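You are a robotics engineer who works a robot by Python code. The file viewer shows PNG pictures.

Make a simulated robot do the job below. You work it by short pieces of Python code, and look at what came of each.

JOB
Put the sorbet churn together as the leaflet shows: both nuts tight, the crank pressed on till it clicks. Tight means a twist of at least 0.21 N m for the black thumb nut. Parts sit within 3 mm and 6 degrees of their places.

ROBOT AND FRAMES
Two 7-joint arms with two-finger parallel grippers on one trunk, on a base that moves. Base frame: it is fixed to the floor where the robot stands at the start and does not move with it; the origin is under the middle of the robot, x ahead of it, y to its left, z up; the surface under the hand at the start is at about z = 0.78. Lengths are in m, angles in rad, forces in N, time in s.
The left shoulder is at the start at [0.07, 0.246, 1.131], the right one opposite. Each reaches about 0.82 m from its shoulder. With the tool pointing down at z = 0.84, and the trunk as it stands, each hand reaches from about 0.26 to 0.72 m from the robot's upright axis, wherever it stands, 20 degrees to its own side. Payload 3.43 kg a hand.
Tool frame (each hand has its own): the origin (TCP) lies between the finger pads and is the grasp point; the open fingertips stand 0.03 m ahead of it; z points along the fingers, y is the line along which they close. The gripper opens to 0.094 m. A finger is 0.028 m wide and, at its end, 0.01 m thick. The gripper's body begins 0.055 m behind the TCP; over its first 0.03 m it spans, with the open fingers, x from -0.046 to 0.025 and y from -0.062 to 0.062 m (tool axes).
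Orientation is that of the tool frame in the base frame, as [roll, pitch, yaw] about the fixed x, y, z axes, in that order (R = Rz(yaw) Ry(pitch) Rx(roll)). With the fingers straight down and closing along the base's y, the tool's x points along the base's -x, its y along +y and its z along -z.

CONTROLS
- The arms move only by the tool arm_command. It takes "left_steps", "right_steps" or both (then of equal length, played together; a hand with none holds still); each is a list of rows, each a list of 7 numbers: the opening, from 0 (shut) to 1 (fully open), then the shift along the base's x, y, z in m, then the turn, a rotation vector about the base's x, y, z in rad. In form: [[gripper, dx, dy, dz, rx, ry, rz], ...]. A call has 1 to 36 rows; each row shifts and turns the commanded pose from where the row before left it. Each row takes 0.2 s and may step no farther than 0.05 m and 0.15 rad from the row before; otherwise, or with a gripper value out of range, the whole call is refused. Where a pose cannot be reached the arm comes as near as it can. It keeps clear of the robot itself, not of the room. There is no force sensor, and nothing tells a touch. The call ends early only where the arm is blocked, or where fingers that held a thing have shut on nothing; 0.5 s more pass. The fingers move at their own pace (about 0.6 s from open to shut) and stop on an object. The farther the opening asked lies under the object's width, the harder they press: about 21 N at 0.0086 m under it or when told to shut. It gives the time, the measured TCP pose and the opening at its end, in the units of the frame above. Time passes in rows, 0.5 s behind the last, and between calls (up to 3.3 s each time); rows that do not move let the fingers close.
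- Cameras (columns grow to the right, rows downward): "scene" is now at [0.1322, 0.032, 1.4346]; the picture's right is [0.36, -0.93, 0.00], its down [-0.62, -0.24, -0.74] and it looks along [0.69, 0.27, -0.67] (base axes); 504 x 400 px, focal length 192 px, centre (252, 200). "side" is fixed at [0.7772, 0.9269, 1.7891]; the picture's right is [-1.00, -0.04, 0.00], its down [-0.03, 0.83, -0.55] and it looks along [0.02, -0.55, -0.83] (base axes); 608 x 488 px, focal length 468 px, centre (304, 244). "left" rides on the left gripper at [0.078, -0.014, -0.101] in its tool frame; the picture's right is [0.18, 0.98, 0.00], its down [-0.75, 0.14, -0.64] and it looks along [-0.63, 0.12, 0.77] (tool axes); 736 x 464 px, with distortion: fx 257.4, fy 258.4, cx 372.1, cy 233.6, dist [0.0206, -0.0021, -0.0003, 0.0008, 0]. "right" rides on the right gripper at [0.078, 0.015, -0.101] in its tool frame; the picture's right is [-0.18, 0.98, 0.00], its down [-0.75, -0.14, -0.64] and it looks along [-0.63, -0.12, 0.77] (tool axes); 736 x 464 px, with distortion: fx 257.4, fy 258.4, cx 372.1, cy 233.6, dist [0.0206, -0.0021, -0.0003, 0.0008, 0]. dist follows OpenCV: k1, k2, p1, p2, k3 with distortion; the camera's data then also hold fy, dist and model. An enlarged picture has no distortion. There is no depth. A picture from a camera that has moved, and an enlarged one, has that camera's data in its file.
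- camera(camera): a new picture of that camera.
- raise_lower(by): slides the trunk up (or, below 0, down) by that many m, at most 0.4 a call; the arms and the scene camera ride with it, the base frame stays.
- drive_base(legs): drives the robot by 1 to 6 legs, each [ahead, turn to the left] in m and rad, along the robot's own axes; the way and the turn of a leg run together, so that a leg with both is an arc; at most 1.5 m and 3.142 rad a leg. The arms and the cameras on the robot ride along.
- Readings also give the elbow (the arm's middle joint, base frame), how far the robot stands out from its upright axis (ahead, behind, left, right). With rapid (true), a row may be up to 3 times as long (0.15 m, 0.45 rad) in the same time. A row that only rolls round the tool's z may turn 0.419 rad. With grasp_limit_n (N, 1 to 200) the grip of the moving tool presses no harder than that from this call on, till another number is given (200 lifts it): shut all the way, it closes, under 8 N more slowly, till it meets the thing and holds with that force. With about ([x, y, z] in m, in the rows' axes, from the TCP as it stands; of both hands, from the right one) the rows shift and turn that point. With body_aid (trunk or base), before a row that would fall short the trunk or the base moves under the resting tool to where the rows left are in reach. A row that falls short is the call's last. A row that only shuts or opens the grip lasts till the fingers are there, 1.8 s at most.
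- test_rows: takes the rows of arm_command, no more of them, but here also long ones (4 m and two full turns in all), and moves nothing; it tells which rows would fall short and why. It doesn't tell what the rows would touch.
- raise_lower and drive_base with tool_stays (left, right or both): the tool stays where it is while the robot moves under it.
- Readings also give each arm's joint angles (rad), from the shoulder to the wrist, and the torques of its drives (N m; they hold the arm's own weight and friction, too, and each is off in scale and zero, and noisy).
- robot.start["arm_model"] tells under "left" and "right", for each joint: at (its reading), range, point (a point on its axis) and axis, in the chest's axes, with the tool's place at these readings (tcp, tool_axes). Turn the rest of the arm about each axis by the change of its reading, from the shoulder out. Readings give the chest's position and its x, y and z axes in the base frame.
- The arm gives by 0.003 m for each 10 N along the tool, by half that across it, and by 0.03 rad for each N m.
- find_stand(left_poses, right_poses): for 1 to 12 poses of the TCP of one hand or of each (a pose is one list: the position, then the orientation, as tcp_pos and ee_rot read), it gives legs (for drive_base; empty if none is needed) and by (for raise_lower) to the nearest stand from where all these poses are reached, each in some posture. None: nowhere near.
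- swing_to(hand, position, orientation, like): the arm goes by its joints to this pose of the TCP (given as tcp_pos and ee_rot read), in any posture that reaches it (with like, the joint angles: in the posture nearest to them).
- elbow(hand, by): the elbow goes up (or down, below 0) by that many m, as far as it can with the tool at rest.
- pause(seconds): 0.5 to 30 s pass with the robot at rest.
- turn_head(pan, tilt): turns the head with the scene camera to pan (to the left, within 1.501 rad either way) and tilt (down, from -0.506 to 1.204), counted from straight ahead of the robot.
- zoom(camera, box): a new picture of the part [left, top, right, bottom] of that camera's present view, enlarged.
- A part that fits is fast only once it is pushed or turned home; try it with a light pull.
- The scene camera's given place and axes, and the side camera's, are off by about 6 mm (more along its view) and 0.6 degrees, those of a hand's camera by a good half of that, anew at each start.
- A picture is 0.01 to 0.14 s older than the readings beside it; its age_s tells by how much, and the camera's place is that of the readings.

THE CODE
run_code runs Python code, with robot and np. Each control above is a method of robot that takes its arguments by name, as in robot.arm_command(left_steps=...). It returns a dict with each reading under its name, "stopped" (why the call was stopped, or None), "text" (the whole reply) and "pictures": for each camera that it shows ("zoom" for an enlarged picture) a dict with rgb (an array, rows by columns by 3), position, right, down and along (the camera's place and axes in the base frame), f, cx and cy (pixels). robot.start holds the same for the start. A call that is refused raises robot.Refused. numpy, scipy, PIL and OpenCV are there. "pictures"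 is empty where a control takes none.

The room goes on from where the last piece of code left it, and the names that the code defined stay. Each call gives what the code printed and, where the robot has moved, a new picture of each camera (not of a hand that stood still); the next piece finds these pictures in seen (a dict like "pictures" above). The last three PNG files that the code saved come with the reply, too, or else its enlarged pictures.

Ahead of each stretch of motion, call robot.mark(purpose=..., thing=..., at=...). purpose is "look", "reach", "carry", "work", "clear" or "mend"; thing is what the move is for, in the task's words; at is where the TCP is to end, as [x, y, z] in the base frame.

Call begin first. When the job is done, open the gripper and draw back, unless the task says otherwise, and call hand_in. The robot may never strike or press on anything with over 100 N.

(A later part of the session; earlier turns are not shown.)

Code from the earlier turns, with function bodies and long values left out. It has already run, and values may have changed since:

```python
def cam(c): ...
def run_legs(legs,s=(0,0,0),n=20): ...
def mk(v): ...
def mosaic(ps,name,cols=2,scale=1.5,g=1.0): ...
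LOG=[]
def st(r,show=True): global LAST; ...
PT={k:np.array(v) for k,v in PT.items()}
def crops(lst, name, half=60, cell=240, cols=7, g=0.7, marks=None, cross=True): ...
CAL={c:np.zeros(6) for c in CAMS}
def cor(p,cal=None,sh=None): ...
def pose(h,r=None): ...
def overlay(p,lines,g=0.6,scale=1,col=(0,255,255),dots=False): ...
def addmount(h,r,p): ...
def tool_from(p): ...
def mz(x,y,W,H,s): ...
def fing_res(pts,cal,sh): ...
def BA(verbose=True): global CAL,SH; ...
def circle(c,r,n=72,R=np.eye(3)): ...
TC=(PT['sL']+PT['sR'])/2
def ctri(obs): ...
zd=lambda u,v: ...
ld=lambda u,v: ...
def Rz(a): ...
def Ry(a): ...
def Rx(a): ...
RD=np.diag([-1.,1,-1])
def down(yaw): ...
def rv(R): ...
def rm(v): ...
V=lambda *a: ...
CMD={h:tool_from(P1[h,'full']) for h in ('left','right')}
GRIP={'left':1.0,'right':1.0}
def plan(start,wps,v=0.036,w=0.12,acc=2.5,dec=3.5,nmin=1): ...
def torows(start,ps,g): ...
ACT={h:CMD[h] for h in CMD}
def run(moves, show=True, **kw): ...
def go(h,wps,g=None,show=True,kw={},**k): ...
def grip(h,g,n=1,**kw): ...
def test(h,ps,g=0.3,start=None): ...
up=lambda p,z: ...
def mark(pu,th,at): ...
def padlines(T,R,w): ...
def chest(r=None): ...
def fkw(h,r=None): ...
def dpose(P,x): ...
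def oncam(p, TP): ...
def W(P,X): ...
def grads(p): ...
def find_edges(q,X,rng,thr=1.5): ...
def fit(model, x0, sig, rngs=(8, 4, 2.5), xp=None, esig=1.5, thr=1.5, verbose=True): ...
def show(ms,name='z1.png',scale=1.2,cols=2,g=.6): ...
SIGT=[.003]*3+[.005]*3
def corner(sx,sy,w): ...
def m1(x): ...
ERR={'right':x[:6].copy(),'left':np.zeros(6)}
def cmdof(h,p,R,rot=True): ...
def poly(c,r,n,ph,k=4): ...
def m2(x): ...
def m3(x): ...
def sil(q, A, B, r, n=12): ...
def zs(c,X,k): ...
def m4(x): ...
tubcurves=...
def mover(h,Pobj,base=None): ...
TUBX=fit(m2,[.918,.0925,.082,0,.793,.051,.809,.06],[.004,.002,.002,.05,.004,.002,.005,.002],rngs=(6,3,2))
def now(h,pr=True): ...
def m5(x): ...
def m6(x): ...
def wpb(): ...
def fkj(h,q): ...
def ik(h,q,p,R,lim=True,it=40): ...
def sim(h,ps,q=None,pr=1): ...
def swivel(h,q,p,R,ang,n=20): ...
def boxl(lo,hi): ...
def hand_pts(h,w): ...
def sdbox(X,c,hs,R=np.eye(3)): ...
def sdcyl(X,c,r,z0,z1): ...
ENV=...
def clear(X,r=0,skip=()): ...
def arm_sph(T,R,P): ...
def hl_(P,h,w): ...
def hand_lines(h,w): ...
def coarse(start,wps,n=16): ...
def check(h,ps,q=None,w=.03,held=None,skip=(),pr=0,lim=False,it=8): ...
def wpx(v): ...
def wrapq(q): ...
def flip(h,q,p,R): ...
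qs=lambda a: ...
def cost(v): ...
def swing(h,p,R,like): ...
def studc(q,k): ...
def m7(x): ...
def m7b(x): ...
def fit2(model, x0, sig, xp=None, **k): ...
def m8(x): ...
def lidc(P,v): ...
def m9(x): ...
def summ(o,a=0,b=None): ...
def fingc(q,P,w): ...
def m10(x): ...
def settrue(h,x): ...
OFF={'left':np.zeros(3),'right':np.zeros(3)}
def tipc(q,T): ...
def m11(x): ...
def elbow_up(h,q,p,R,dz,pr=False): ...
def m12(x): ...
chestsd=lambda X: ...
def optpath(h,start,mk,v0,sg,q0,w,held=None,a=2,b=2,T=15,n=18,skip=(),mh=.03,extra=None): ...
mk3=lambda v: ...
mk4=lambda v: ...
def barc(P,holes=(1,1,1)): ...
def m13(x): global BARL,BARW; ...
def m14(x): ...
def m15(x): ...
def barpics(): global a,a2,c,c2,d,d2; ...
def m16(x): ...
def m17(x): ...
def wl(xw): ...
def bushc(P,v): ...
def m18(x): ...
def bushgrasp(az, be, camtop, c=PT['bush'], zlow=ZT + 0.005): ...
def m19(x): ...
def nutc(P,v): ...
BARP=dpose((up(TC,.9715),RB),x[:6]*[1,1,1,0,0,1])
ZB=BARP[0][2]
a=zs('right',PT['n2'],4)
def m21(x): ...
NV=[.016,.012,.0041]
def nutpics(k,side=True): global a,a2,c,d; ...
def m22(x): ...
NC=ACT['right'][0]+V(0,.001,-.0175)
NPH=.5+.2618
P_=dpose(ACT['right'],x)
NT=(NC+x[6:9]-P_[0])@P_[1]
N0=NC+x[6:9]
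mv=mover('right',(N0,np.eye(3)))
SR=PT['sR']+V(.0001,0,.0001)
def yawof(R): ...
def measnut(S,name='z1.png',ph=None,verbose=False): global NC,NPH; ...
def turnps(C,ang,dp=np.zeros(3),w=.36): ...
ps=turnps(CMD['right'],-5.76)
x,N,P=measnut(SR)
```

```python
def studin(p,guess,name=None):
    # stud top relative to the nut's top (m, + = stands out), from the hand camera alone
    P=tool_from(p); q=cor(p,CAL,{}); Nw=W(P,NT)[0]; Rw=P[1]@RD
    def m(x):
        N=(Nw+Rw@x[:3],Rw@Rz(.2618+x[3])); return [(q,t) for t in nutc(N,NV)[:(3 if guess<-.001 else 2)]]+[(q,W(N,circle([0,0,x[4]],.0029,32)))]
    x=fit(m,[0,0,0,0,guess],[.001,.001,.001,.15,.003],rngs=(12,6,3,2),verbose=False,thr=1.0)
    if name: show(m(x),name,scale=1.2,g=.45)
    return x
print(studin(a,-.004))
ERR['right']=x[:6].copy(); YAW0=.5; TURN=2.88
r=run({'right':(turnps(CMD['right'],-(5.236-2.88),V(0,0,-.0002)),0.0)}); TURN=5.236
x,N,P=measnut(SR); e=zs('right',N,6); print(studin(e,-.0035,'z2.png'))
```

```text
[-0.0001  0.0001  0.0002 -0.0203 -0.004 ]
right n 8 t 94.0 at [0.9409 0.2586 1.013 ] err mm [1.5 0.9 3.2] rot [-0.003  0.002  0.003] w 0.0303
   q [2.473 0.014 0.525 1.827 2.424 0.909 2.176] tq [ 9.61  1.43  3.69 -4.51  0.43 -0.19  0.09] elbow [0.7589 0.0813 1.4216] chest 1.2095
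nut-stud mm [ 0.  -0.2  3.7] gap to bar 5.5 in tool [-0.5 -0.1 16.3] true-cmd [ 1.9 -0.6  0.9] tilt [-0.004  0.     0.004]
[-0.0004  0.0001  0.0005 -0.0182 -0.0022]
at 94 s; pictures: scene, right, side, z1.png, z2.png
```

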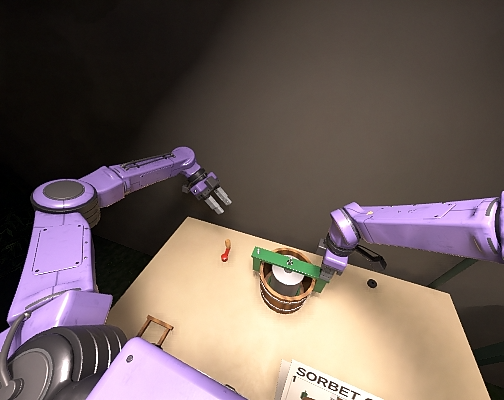

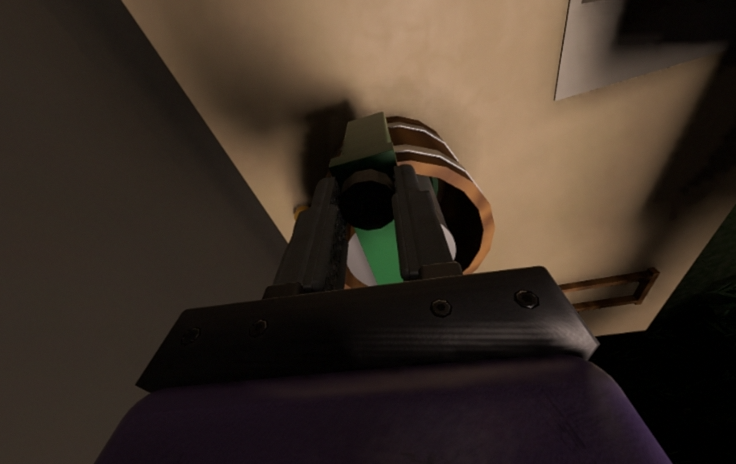

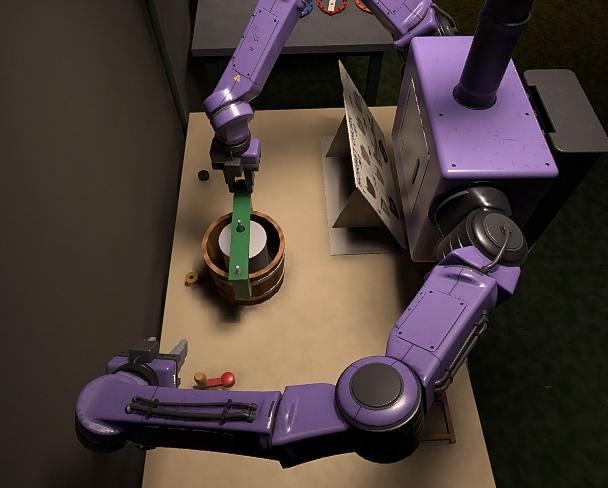

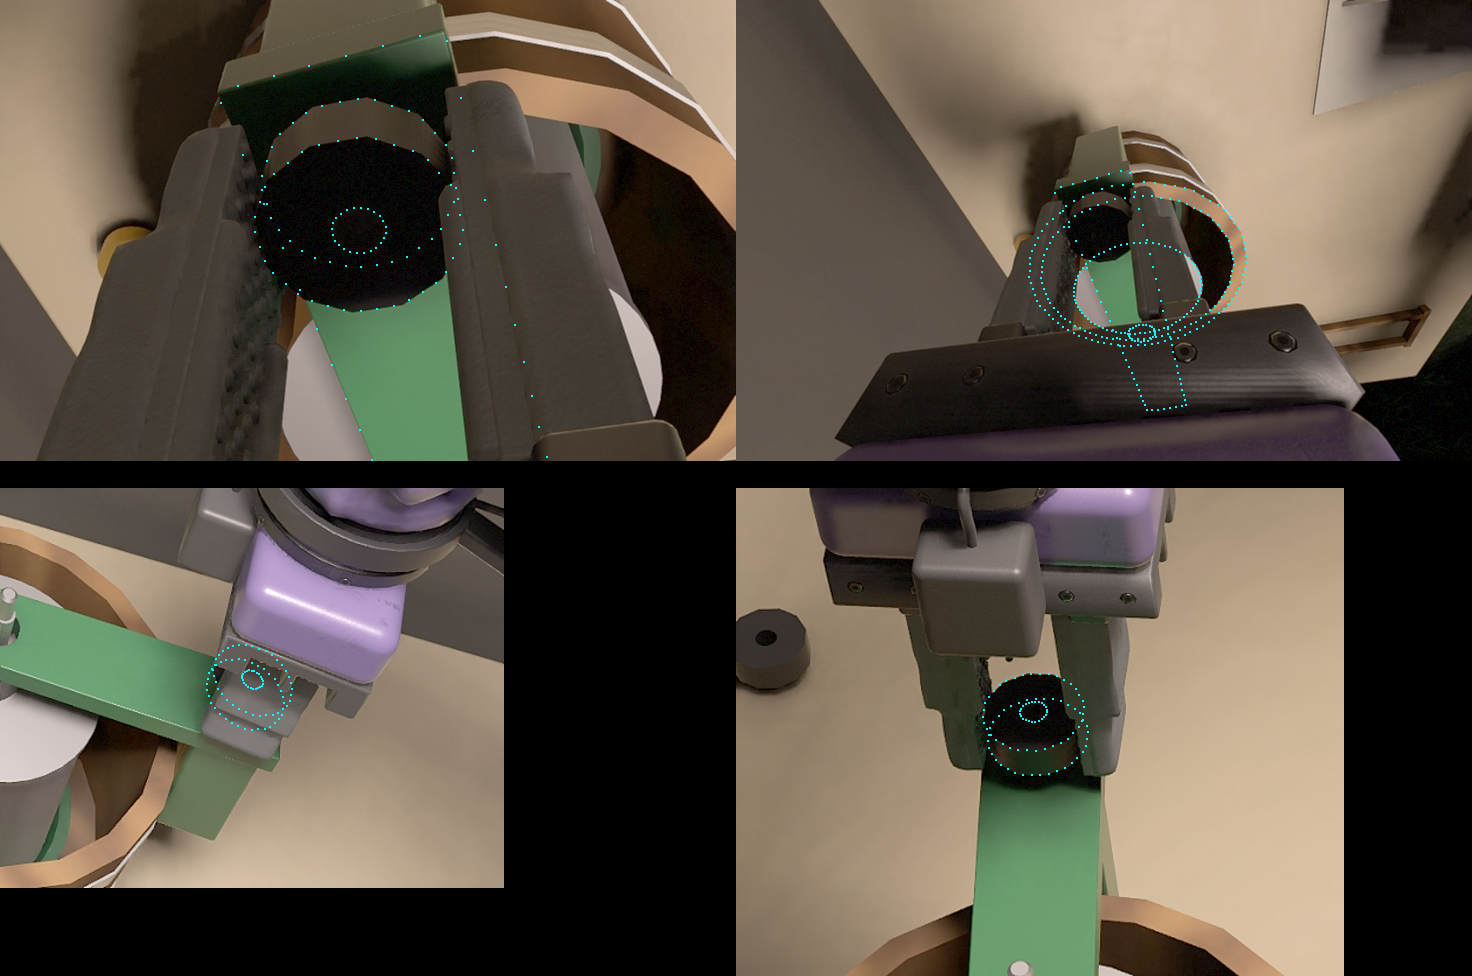

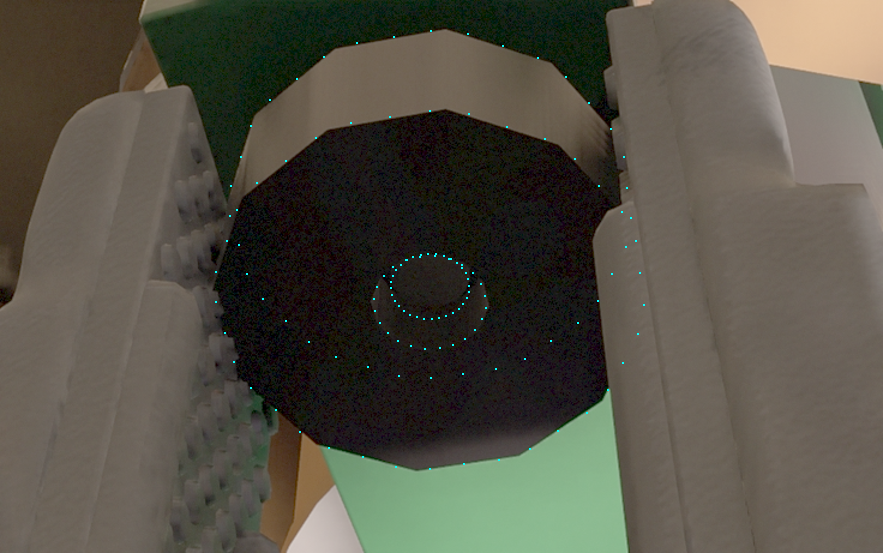

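```python
def rewind(ang,dp=np.zeros(3)):
    C=CMD['right']; return run({'right':([C]+turnps(C,ang,dp,w=.40),.45)})
ERR['right']=np.r_[.0005,0,-.0005,0,0,0]
r=rewind(5.236,V(0,0,.0018))
x,N,P=measnut(SR); ERR['right']=x[:6].copy(); NT=(N-P[0])@P[1]; e=zs('right',N,6); print(studin(e,-.0025,'z2.png'))
```

```text
right n 16 t 98.0 at [0.9405 0.258  1.0112] err mm [ 1.1  0.3 -0.4] rot [0.    0.002 0.001] w 0.0422
   q [ 2.166  0.374  0.894  1.831  1.71   1.262 -2.803] tq [12.73 -0.5   6.09 -3.5   0.2   0.01  0.06] elbow [ 0.802  -0.0121  1.3468] chest 1.2091
nut-stud mm [ 0.2 -0.5  3.8] gap to bar 5.7 in tool [-0.7 -0.6 15.9] true-cmd [ 1.2 -0.4 -1.1] tilt [-0.002  0.002 -0.022]
[-0.0001  0.      0.0001  0.0127 -0.0036]
at 98 s; pictures: scene, right, side, z1.png, z2.png
```

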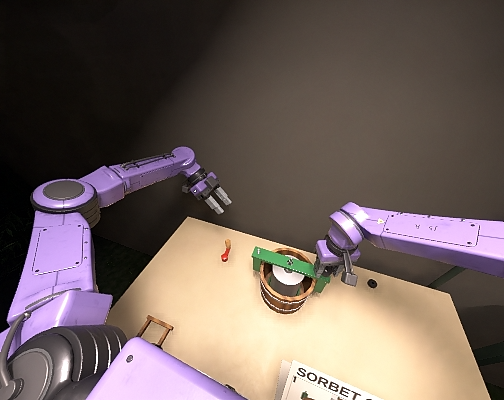

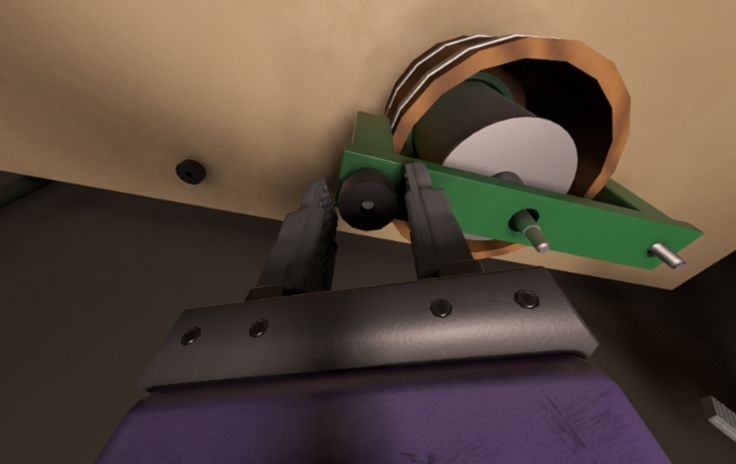

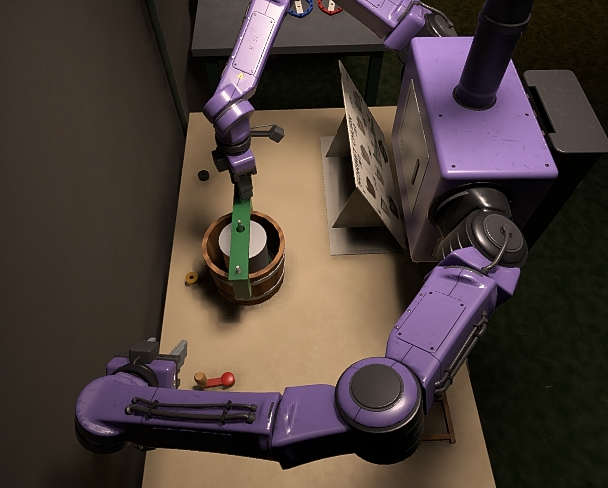

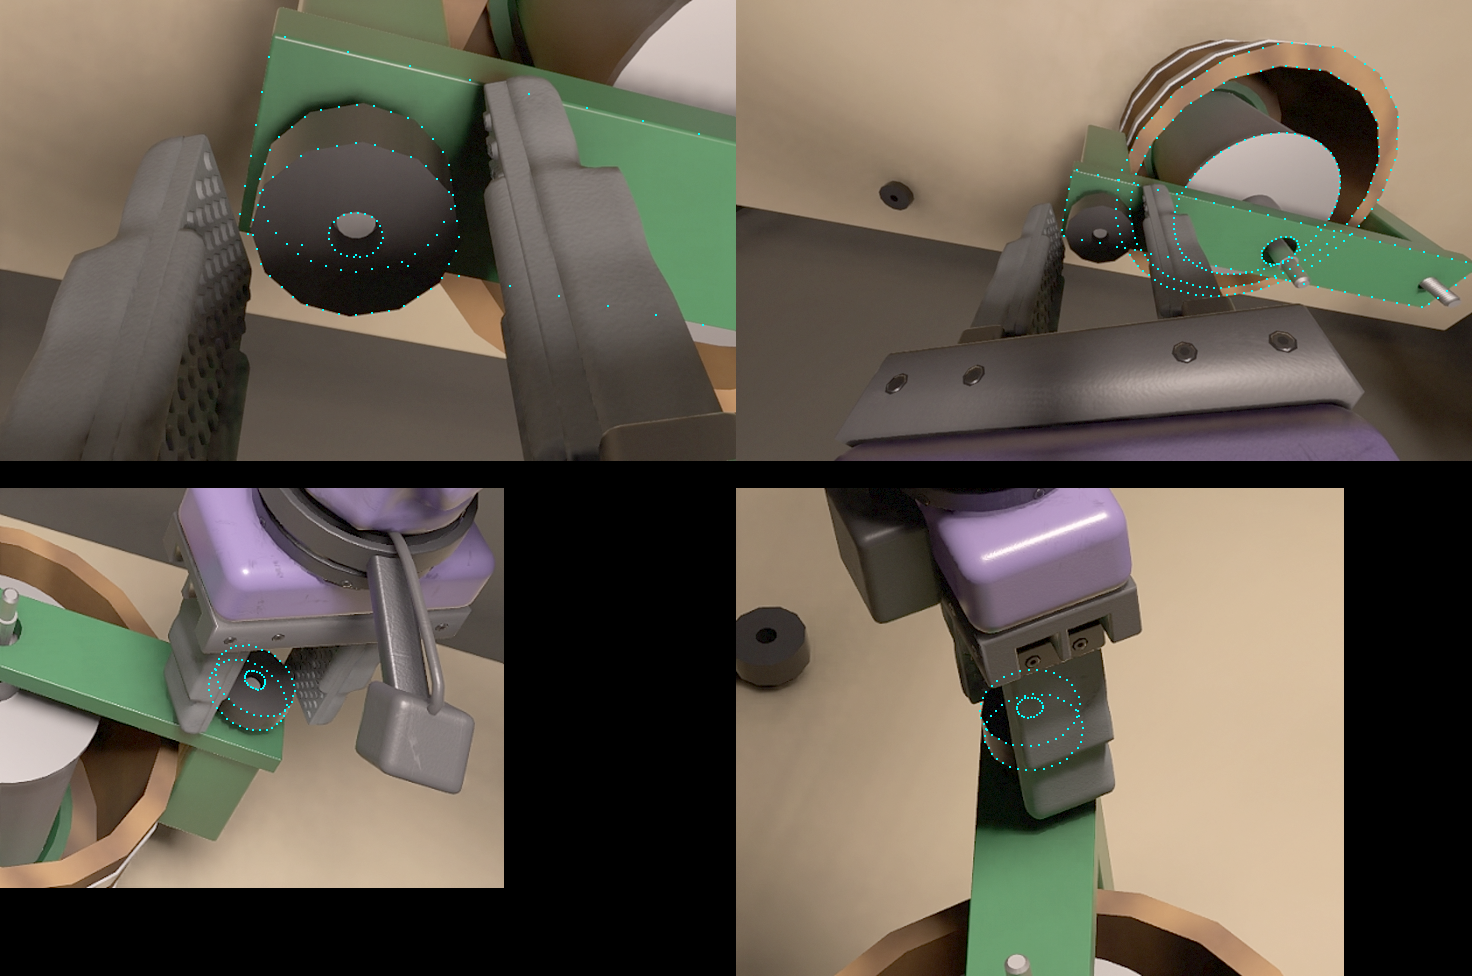

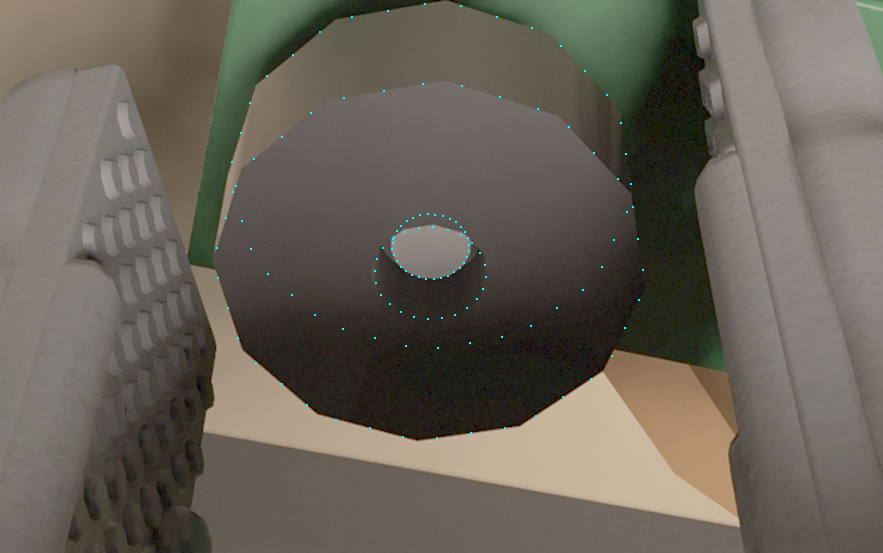

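```python
PITCH=.0015; STROKE=5.76
def stroke(S,N,P,ang=STROKE,back=True):
    global NT
    C=CMD['right']; d=(N-P[0])*[.6,.6,0]+V(0,0,(N[2]+.0168-P[0][2])*.7); C1=(C[0]+d,C[1]); dz=V(0,0,-PITCH*ang/2/np.pi)
    ps=[C1,C1]+turnps(C1,-ang,dz); r=run({'right':(ps,[GRIP['right']]+[0.0]*(len(ps)-1))}); t7=r['right_joint torques'][6]
    if not back or t7>.22: return None,t7
    r=rewind(ang)
    x,N,P=measnut(S); ERR['right']=x[:6].copy(); NT=(N-P[0])@P[1]; e=zs('right',N,6); s=studin(e,S[2]-N[2],'z2.png'); print('stud out %.2f mm phase %.3f'%(s[4]*1e3,s[3]))
    return (x,N,P,s),t7
for i in range(3):
    zprev=N[2]; res,t7=stroke(SR,N,P)
    if res is None: break
    x,N,P,s=res
    if not .0007<zprev-N[2]<.002: break
```

```text
right n 20 t 102.7 at [0.9418 0.2577 1.0097] err mm [ 1.8  0.2 -1.1] rot [-0.     0.002 -0.   ] w 0.0303
   q [ 2.503 -0.047  0.48   1.826  2.546  0.88   2.632] tq [12.01  1.46  2.67 -6.21  0.14 -0.44  0.07] elbow [0.7497 0.0996 1.4289] chest 1.2095
right n 17 t 107.1 at [0.941  0.2586 1.0085] err mm [ 1.1  1.  -2.4] rot [-0.001  0.001  0.004] w 0.0425
   q [ 2.147  0.379  0.908  1.826  1.689  1.272 -2.803] tq [12.42 -0.67  6.18 -3.81  0.19  0.02  0.03] elbow [ 0.8053 -0.0142  1.3455] chest 1.2106
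nut-stud mm [ 0.2 -0.4  2.6] gap to bar 4.5 in tool [ 0.1 -0.6 15.7] true-cmd [ 1.5  0.2 -1.7] tilt [-0.001  0.     0.02 ]
stud out -2.46 mm phase 0.043
right n 20 t 111.7 at [0.9411 0.2568 1.0092] err mm [ 1.1 -0.4 -1.1] rot [ 0.003 -0.002 -0.005] w 0.0301
   q [ 2.496 -0.028  0.489  1.833  2.517  0.873  2.658] tq [11.53  2.21  1.53 -5.55  0.06  0.38  0.11] elbow [0.7547 0.0939 1.422 ] chest 1.2095
right n 17 t 115.9 at [0.941  0.2564 1.0089] err mm [ 1.  -0.8 -1.4] rot [-0.001  0.004  0.003] w 0.0425
   q [ 2.157  0.375  0.895  1.826  1.705  1.264 -2.808] tq [12.67 -0.4   5.92 -3.84  0.21  0.    0.01] elbow [ 0.8041 -0.0112  1.3473] chest 1.2093
nut-stud mm [ 0.3 -0.5  1.5] gap to bar 3.4 in tool [ 0.1  0.2 15.8] true-cmd [ 1.9 -0.2 -2.2] tilt [-0.003  0.001  0.029]
stud out -1.39 mm phase 0.040
right n 20 t 120.5 at [0.9417 0.2573 1.0071] err mm [ 1.9 -0.  -2.5] rot [ 0.001  0.    -0.002] w 0.0303
   q [ 2.478 -0.003  0.51   1.833  2.459  0.887  2.693] tq [12.79  1.7   3.24 -5.94  0.24  0.15  0.17] elbow [0.7592 0.0876 1.4205] chest 1.2103
right n 17 t 125.0 at [0.9398 0.2576 1.0093] err mm [-0.1  0.3 -0.3] rot [0.004 0.001 0.003] w 0.0424
   q [ 2.138  0.387  0.913  1.829  1.677  1.272 -2.796] tq [12.67 -0.38  6.43 -4.04  0.1   0.04 -0.02] elbow [ 0.8068 -0.0156  1.3443] chest 1.2111
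nut-stud mm [ 0.2 -0.3  0.6] gap to bar 2.4 in tool [-0.2 -0.7 16.3] true-cmd [ 1.2  0.5 -2. ] tilt [-0.003  0.003 -0.013]
stud out -0.19 mm phase -0.015
at 125 s; pictures: scene, side, z1.png, z2.png
```

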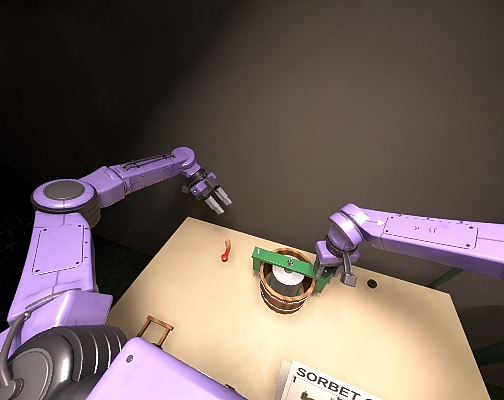

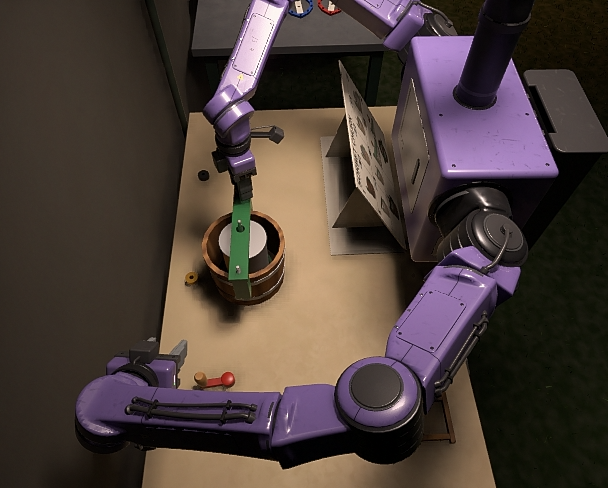

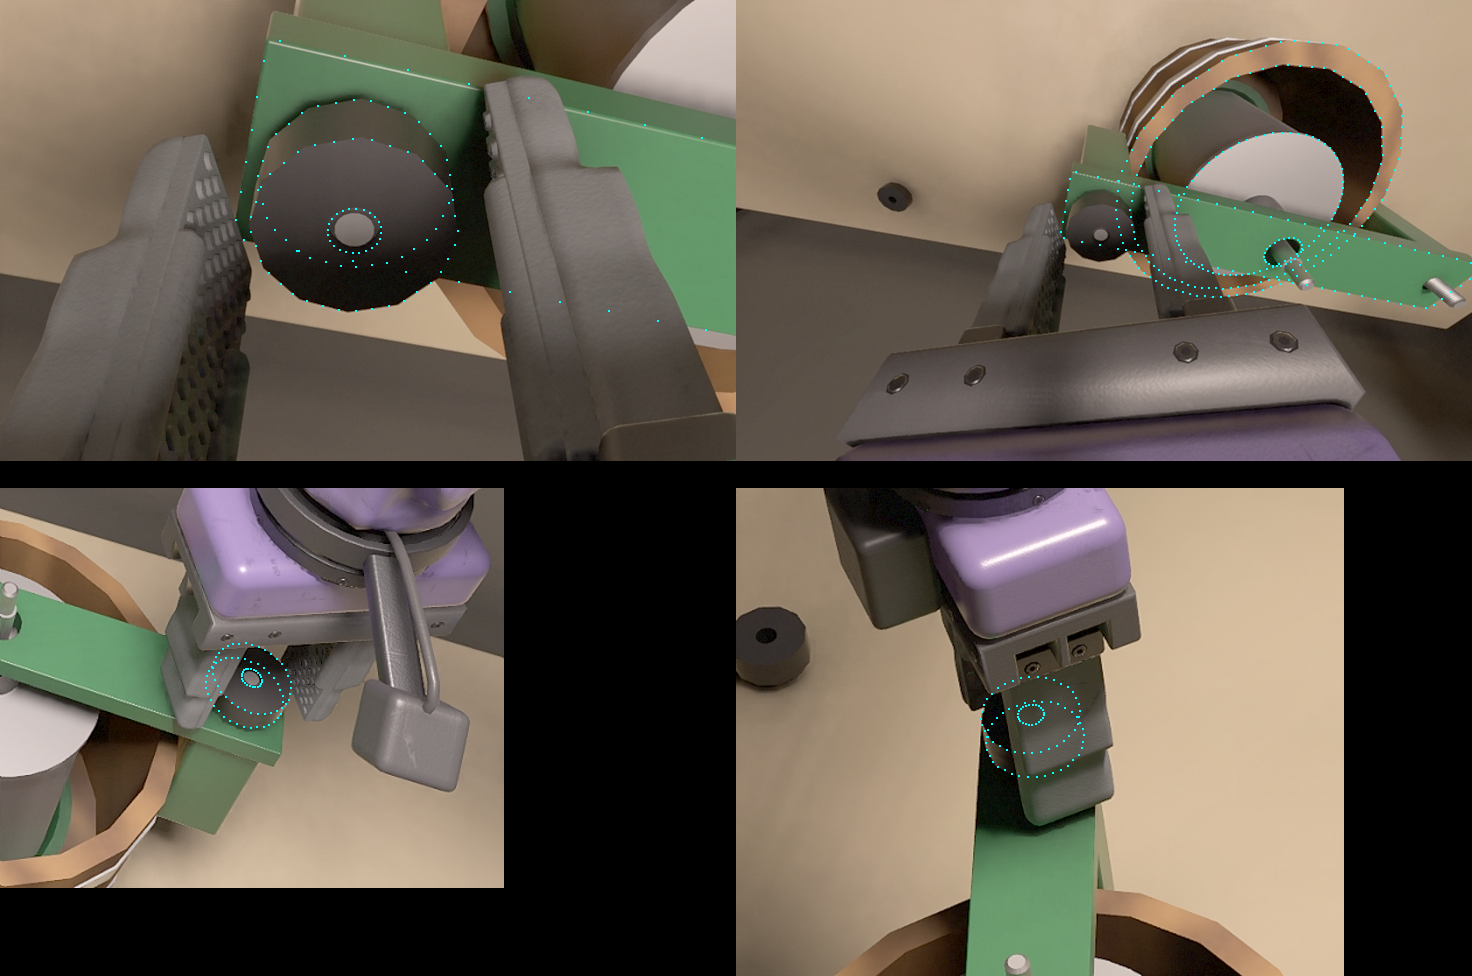

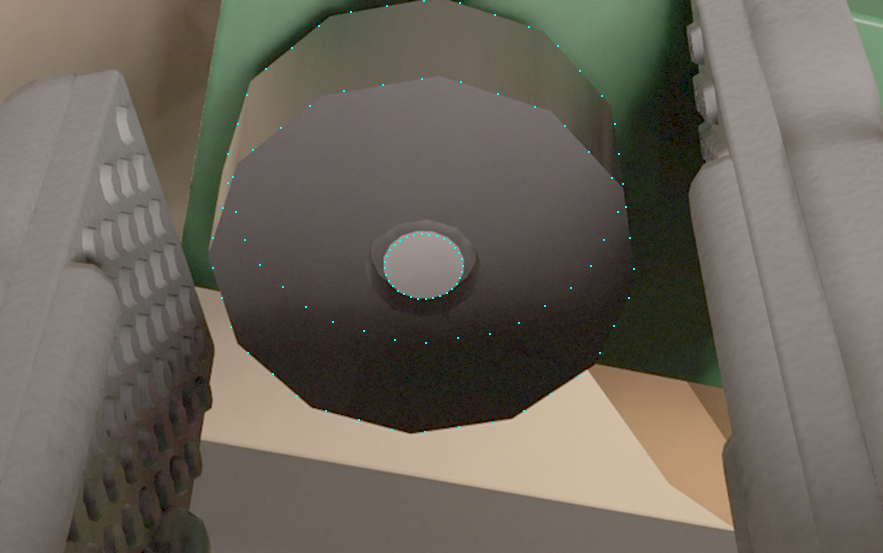

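```python
T7=np.array([l['right_joint torques'][6] for l in LOG if l['right_gripper_width']>.04 or .02<l['right_gripper_width']<.028]); T70=T7.mean(); print('t7 zero',T70,T7.std(),len(T7))
def tubshift():
    p=zs('side',up(TC,.93),4.5)
    def m(x):
        Rr=Rz(x[2]); f=lambda X:(X-TC)@Rr.T+TC+V(x[0],x[1],0); return [(cor(p),f(t)) for t in tubcurves(TUBX)[:2]+barc(BARP,(0,1,0))]
    return fit(m,np.zeros(3),[.005,.005,.05],rngs=(10,5,2),verbose=False)
def step(ang):
    r=run({'right':(turnps(CMD['right'],-ang,V(0,0,-.00125*ang/2/np.pi),w=.2),0.0)},show=False)
    e=zs('right',W(ACT['right'],NT)[0],6); s=studin(e,0,'z2.png'); ts=tubshift(); t7=r['right_joint torques'][6]-T70
    print('q7 %.2f t7 %.2f yawerr %.3f w %.4f phase %.3f out %.2f tub'%(r['right_joint angles'][6],t7,rv(ACT['right'][1]@CMD['right'][1].T)[2],r['right_gripper_width'],s[3],s[4]*1e3),np.round(ts*1e3,1))
    return t7,ts,s,r
print(tubshift())
C=CMD['right']; C1=(C[0]+(N-P[0])*[.6,.6,0],C[1]); r=run({'right':([C1,C1],[.45,0.0])})
for i in range(10):
    t7,ts,s,r=step(.3)
    if t7>.14 or abs(ts[2])>.012 or abs(s[3])>.1: break
```

```text
t7 zero 0.029696969696969697 0.03753663652655035 33
[ 0.      0.     -0.0005]
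right n 2 t 125.7 at [0.9401 0.257  1.0092] err mm [ 0.  -0.  -0.4] rot [ 0.003 -0.     0.001] w 0.0304
   q [ 2.14   0.389  0.913  1.831  1.676  1.271 -2.794] tq [11.29 -0.74  5.99 -2.56  0.39  0.2   0.1 ] elbow [ 0.8096 -0.0152  1.3459] chest 1.2112
q7 -2.50 t7 0.10 yawerr -0.001 w 0.0304 phase 0.044 out -0.13 tub [-0.   0.1 -0.8]
q7 -2.19 t7 0.01 yawerr -0.002 w 0.0304 phase 0.049 out -0.06 tub [-0.   0.1 -0.6]
q7 -1.90 t7 0.07 yawerr -0.002 w 0.0304 phase 0.013 out -0.01 tub [-0.   0.  -0.6]
q7 -1.60 t7 0.10 yawerr -0.005 w 0.0304 phase 0.013 out 0.08 tub [-0.   0.1 -0.7]
q7 -1.30 t7 0.08 yawerr -0.001 w 0.0304 phase 0.018 out 0.13 tub [ 0.   0.  -0.6]
q7 -1.00 t7 0.01 yawerr -0.004 w 0.0304 phase 0.031 out 0.12 tub [ 0.   0.1 -0.7]
q7 -0.71 t7 0.10 yawerr 0.001 w 0.0304 phase 0.020 out 0.17 tub [ 0.   0.1 -0.4]
q7 -0.41 t7 -0.02 yawerr -0.003 w 0.0304 phase 0.016 out 0.22 tub [ 0.   0.1 -0.2]
q7 -0.13 t7 0.18 yawerr 0.005 w 0.0304 phase 0.037 out 0.28 tub [ 0.   0.1 -0.5]
at 135 s; pictures: scene, right, side, z2.png
```

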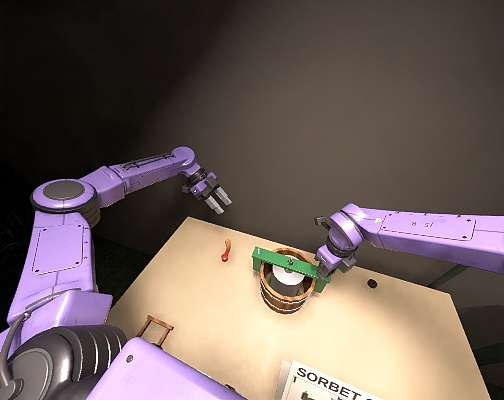

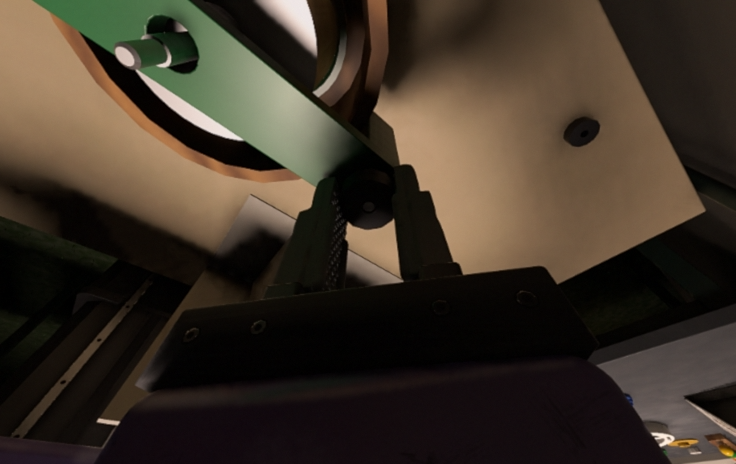

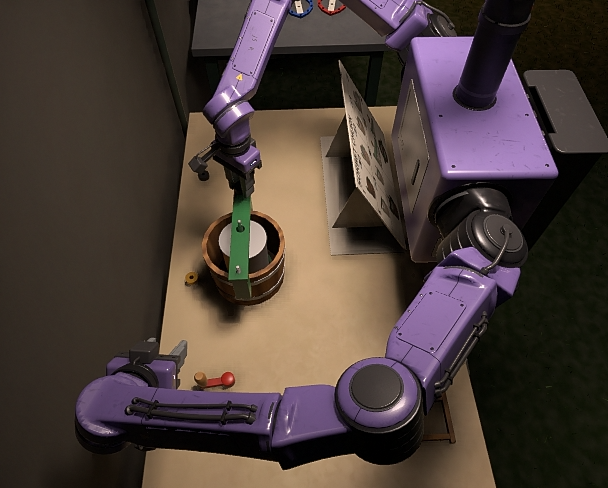

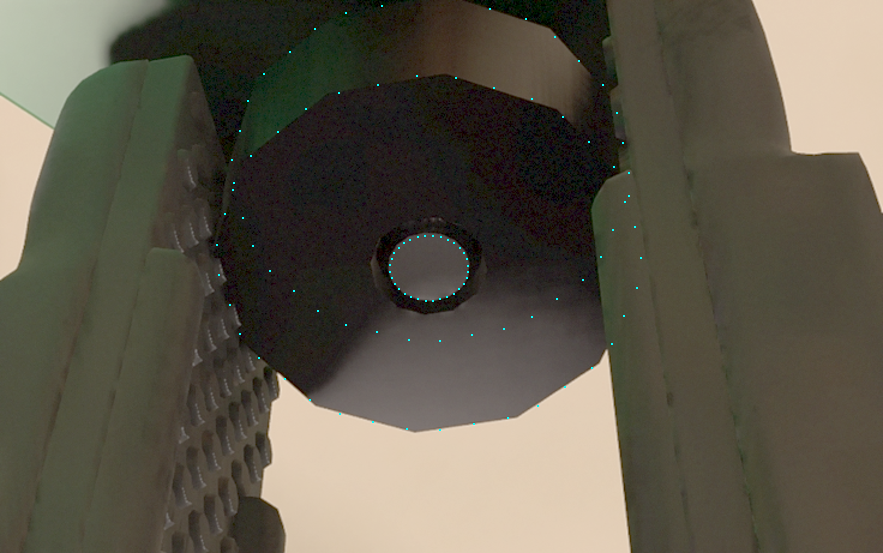

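```python
for i in range(4):
    t7,ts,s,r=step(.14)
    if t7>.32 or abs(ts[2])>.012 or abs(s[3])>.12: break
```

```text
q7 0.01 t7 0.31 yawerr 0.004 w 0.0304 phase -0.007 out 0.35 tub [ 0.   0.1 -0.5]
q7 0.14 t7 0.46 yawerr 0.013 w 0.0304 phase -0.001 out 0.35 tub [ 0.   0.  -0.4]
at 137 s; pictures: scene, right, side, z2.png
```

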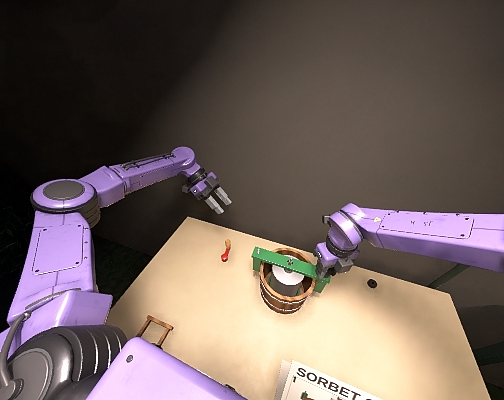

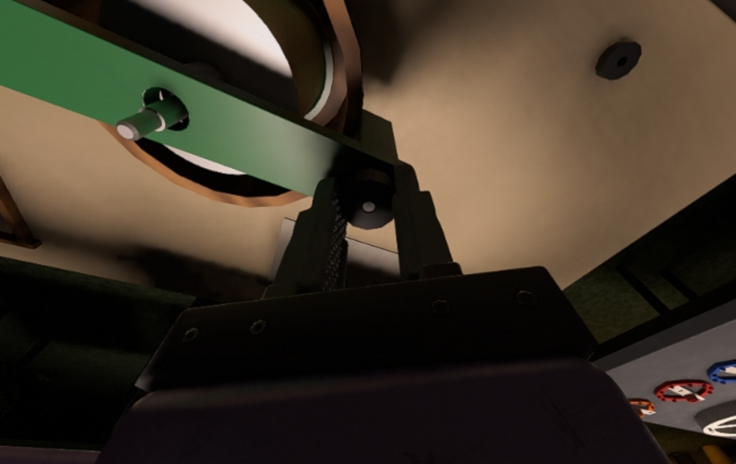

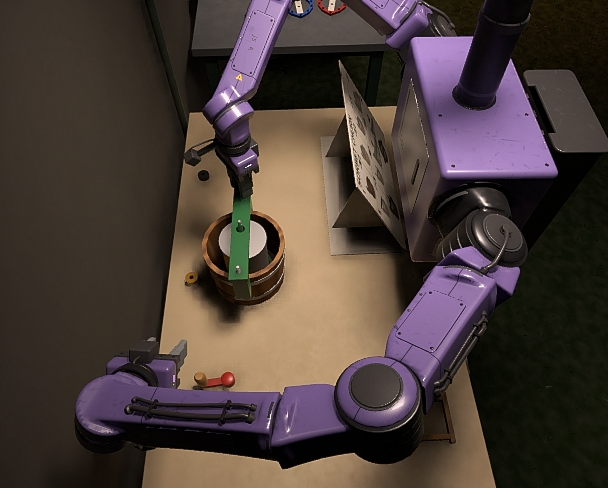

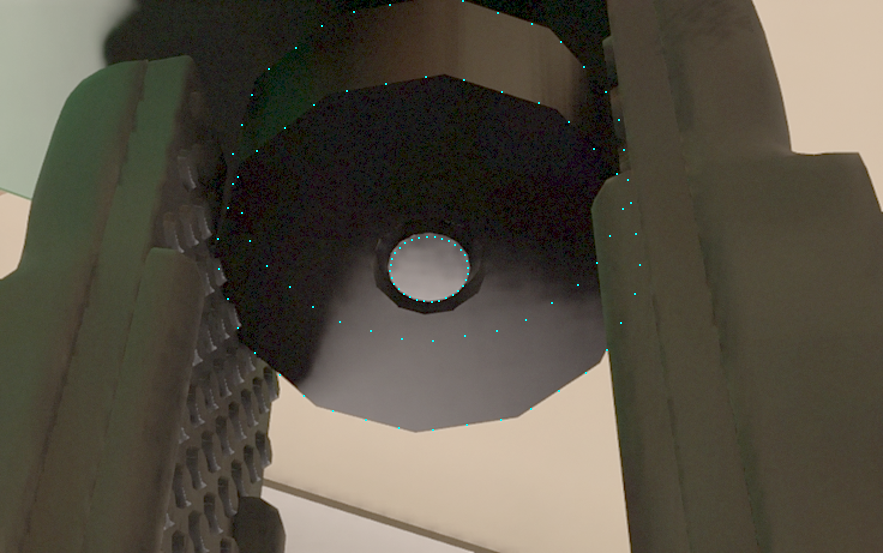

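```python
ENV['nutR']=lambda X:sdcyl(X,PT['sR'],.016,.97,.991)
C0=CMD['right']; yw=yawof(C0[1]); Rn=down(-.455); gn=up(PT['n1'],PT['n1'][2]+.0166); hn=gn+V(0,0,.04)
p8=plan(C0,[(up(C0[0],1.075),down(yw+.1)),(V(1.0,.13,1.07),down(-1.35)),(hn+V(0,0,.09),Rn),(hn,Rn)],w=.14); o=check('right',p8+[(gn,Rn)],None,.047); summ(o,2,-1); print([s['hand'] for s in o[:4]],len(p8))
assert min(s['hand'][0] for s in o[3:-1])>.02 and min(s['arm'][0] for s in o)>.03
SL=PT['sL']+V(0,.0001,.0002); pn=up(SL,SL[2]+.018+.0166); Rs=down(.8)
mk9=lambda:[(gn+V(-.005,0,.08),Rn),(V(1.04,.13,1.085),down(-.1)),(V(.96,.38,1.09),down(.6)),(up(pn,1.075),Rs),(pn+V(-.001,0,.007),Rs)]
p9=plan((gn,Rn),mk9()); o=check('right',p9,o[-1]['q'],.031); summ(o,1,-3); print([s['hand'] for s in o[-12:]])
t=test('right',p8[1::3]+[(gn,Rn)]+p9[1::3]+[(pn-V(0,0,.015),Rs)]+turnps((pn-V(0,0,.015),Rs),-5.76))
mark('clear','black thumb nut',up(C0[0],1.06))
r=grip('right',.5)
mark('reach','black thumb nut',gn)
r=run({'right':(p8,.5)})
NK='n1'; a=zs('right',PT[NK],4); c=zs('scene',PT[NK]+V(0,0,.03),6); d=zs('side',PT[NK]+V(0,0,.03),6)
x=fit(m21,np.r_[.001,.001,-.001,0,0,0,.33],SIGT+[.2],rngs=(20,12,6,3,2),xp=np.r_[np.zeros(6),.33]); e=zs('scene',SR,10); show(m21(x)+[(cor(e),circle(SR,.003))],scale=1.0)
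```

```text
lim 0.48 hand (0.0396, 'nutR') arm (0.0481, 'wall') held (1, '') q6 1.12 e 0.0000 qend [ 1.59  0.46  0.75  1.03  1.79  1.07 -2.54]
[(0.0074, 'nutR'), (0.022, 'nutR'), (0.0396, 'nutR'), (0.0477, 'nutR')] 20
lim -0.10 hand (0.0389, 'table') arm (0.0512, 'wall') held (1, '') q6 1.11 e 0.0000 qend [ 2.01 -0.23  1.09  1.23  1.79  1.46 -3.08]
[(0.0879, 'nutR'), (0.0756, 'nutR'), (0.0717, 'nutR'), (0.0719, 'nutR'), (0.0644, 'shaft'), (0.0562, 'shaft'), (0.057, 'shaft'), (0.0577, 'shaft'), (0.0527, 'postL'), (0.0343, 'postL'), (0.021, 'postL'), (0.0161, 'postL')]
right hand would fall short: row 14, 15, 16 (row 14: joint 7 at its end (1 is at the shoulder); short by 0.013 m and 0.052 rad; another posture of the arm reaches the last pose; with body_aid the robot looks for a place from which the rows are in reach)
right n 1 t 138.2 at [0.9397 0.2569 1.0085] err mm [-0.4 -0.1 -0.5] rot [-0.002  0.001 -0.002] w 0.0472
   q [2.262 0.284 0.773 1.831 1.89  1.133 0.152] tq [12.06  0.69  5.43 -4.42  0.06 -0.07  0.01] elbow [0.7936 0.0095 1.375 ] chest 1.21
right n 20 t 142.5 at [1.0946 0.0564 0.8523] err mm [ 1.9 -0.4 -0.5] rot [-0.001  0.001  0.001] w 0.0472
   q [ 1.705  0.497  0.735  1.126  1.782  1.127 -2.531] tq [16.15 -1.55  4.92 -3.33  0.08 -0.12  0.11] elbow [ 0.8299 -0.0469  1.2245] chest 1.2103
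x(e-3) [ -1.1   1.   -0.2   0.9   0.2  -0.4 324.8] 
  sd [ 0.24  0.26  0.39  4.04  3.88  4.64 44.99]
   right:36/36~0.1 right:17/36~0.2 right:25/25~0.8 side:0/6~0.0 side:5/5~0.2 side:6/6~0.7 side:5/5~0.6 scene:4/6~0.3 scene:4/5~1.1 scene:6/6~0.7 scene:5/5~1.1
at 142 s; pictures: scene, right, side, z1.png
```

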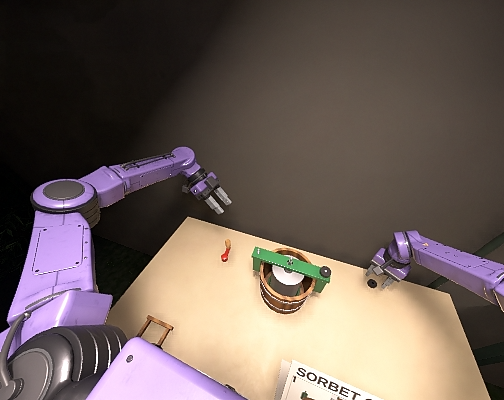

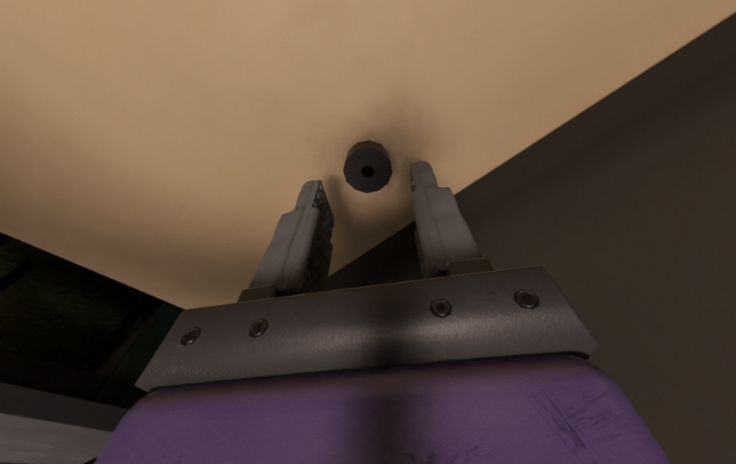

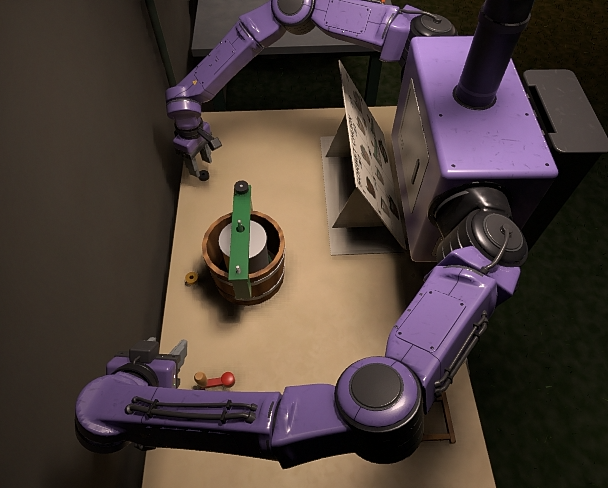

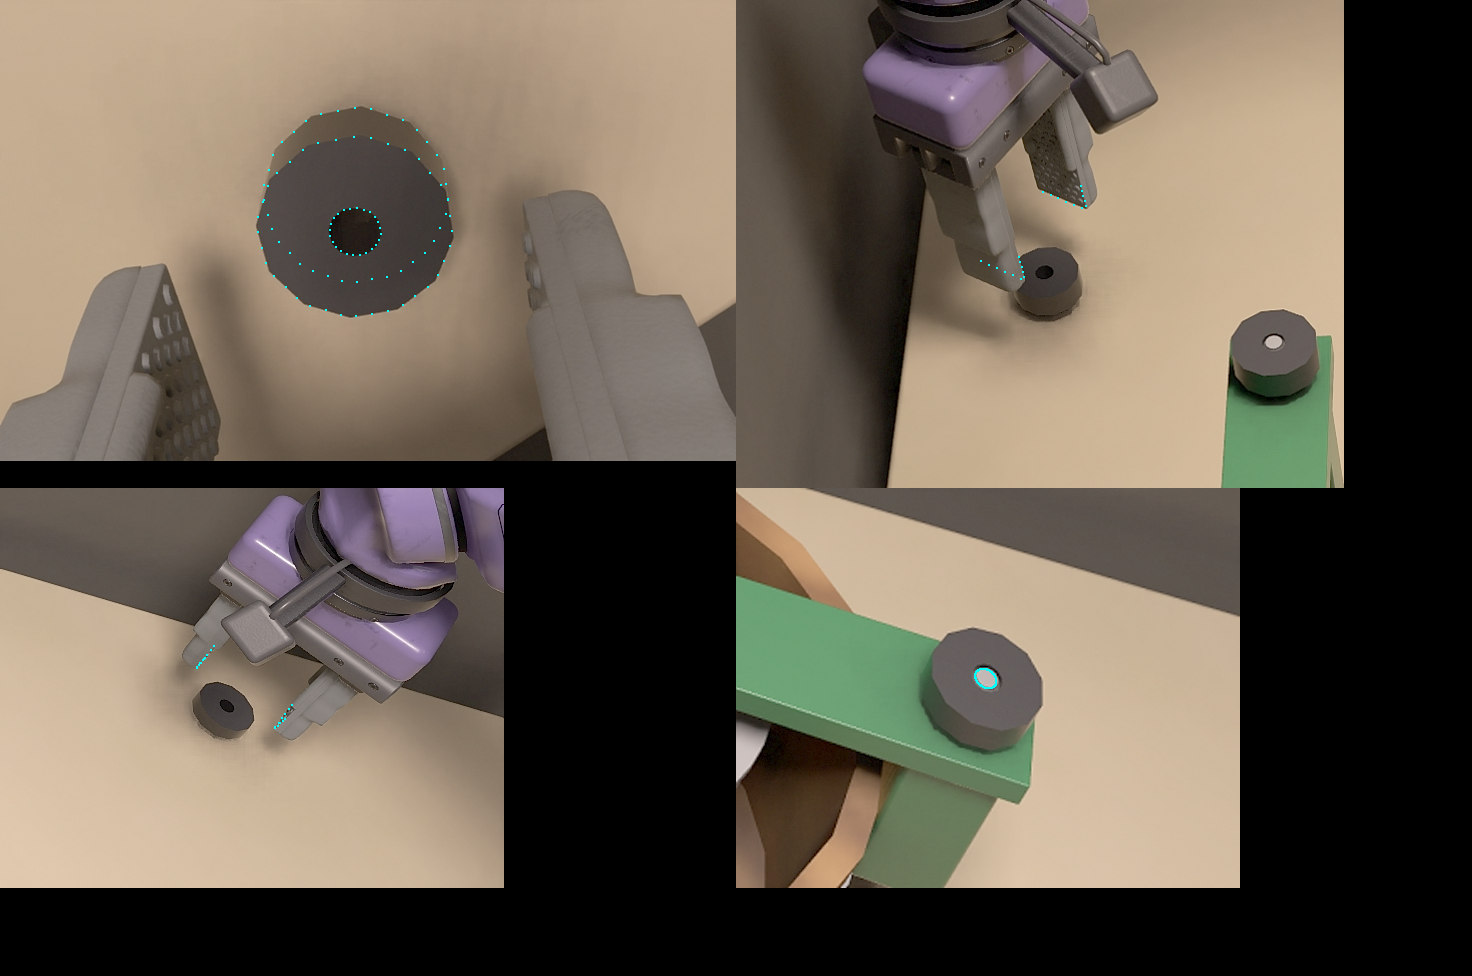

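```python
settrue('right',x); Rn=down(-.5236+x[6]-.2618); gnc=gn-OFF['right']; Rs=down(.52)
mk9=lambda:[(gn+V(-.005,0,.08),Rn),(V(1.04,.13,1.085),down(-.2)),(V(.96,.38,1.09),down(.35)),(up(pn,1.075),Rs),(pn+V(-.001,0,.007),Rs)]
p9=plan((gnc,Rn),mk9(),dec=4.5); o=check('right',[(gnc,Rn)]+p9,None,.031); summ(o,2,-3)
t=test('right',[(gn,Rn)]+p9[1::2]+[(pn-V(0,0,.015),Rs)]+turnps((pn-V(0,0,.015),Rs),-5.76)); assert 'every row' in t['text']
r=go('right',[(gnc,Rn)],v=.014)
r=grip('right',0.0); assert .027<r['right_gripper_width']<.034
mark('carry','black thumb nut',pn-V(0,0,.013))
r=run({'right':(p9,0.0)})
NT=V(0,0,.0165); x,N,P=measnut(SL,verbose=True)
```

```text
lim 0.17 hand (0.0386, 'table') arm (0.0516, 'wall') held (1, '') q6 1.10 e 0.0000 qend [ 2.02 -0.23  1.08  1.23  1.81  1.45 -2.8 ]
every row is in reach
right n 6 t 144.1 at [1.092  0.0554 0.8138] err mm [ 0.1 -0.9  0.2] rot [-0.     0.004 -0.003] w 0.0472
   q [ 1.593  0.463  0.756  1.028  1.792  1.082 -2.538] tq [17.12 -0.98  4.85 -2.82  0.04 -0.1   0.05] elbow [ 0.8328 -0.0384  1.1946] chest 1.2103
right n 1 t 144.7 at [1.0921 0.0555 0.8136] err mm [ 0.1 -0.7  0. ] rot [-0.001  0.004 -0.003] w 0.0304
   q [ 1.593  0.461  0.756  1.026  1.792  1.082 -2.538] tq [16.68 -0.91  4.56 -2.74  0.21 -0.01  0.05] elbow [ 0.8328 -0.0384  1.1946] chest 1.2103
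right n 22 t 149.5 at [0.9251 0.4632 1.0324] err mm [ 1.  -1.1 -0.1] rot [-0.006  0.002  0.001] w 0.0304
   q [ 2.023 -0.227  1.079  1.229  1.803  1.461 -2.808] tq [13.16  3.34  5.59 -4.76  0.08 -0.08  0.17] elbow [0.8101 0.1623 1.3189] chest 1.2104
x(e-3) [  0.4   0.1  -1.8  -2.9   0.4  -0.9   0.7  -1.3   0.   -2.4   2.8 -15.3] 
  sd [ 0.23  0.2   0.36  1.89  1.96  2.02  0.19  0.16  0.29  6.8   6.06 40.22]
   right:24/36~0.1 right:14/36~0.1 right:25/25~0.9 right:3/25~0.1 right:0/25~0.0 right:0/6~0.0 right:0/6~0.0 right:35/80~0.3 right:39/80~0.2 right:14/25~0.6 right:14/25~0.1 right:18/25~0.1 right:0/6~0.0 right:2/6~1.3 right:48/73~0.1 scene:13/36~0.7 scene:17/36~0.3 scene:1/25~1.5 side:4/36~1.1 side:8/36~0.7 side:3/25~0.4
nut-stud mm [-0.5 -1.6 24.9] gap to bar 26.8 in tool [ 0.9  0.  14.9] true-cmd [ 1.3 -1.  -1.9] tilt [-0.002  0.003 -0.015]
at 150 s; pictures: scene, right, side, z1.png
```

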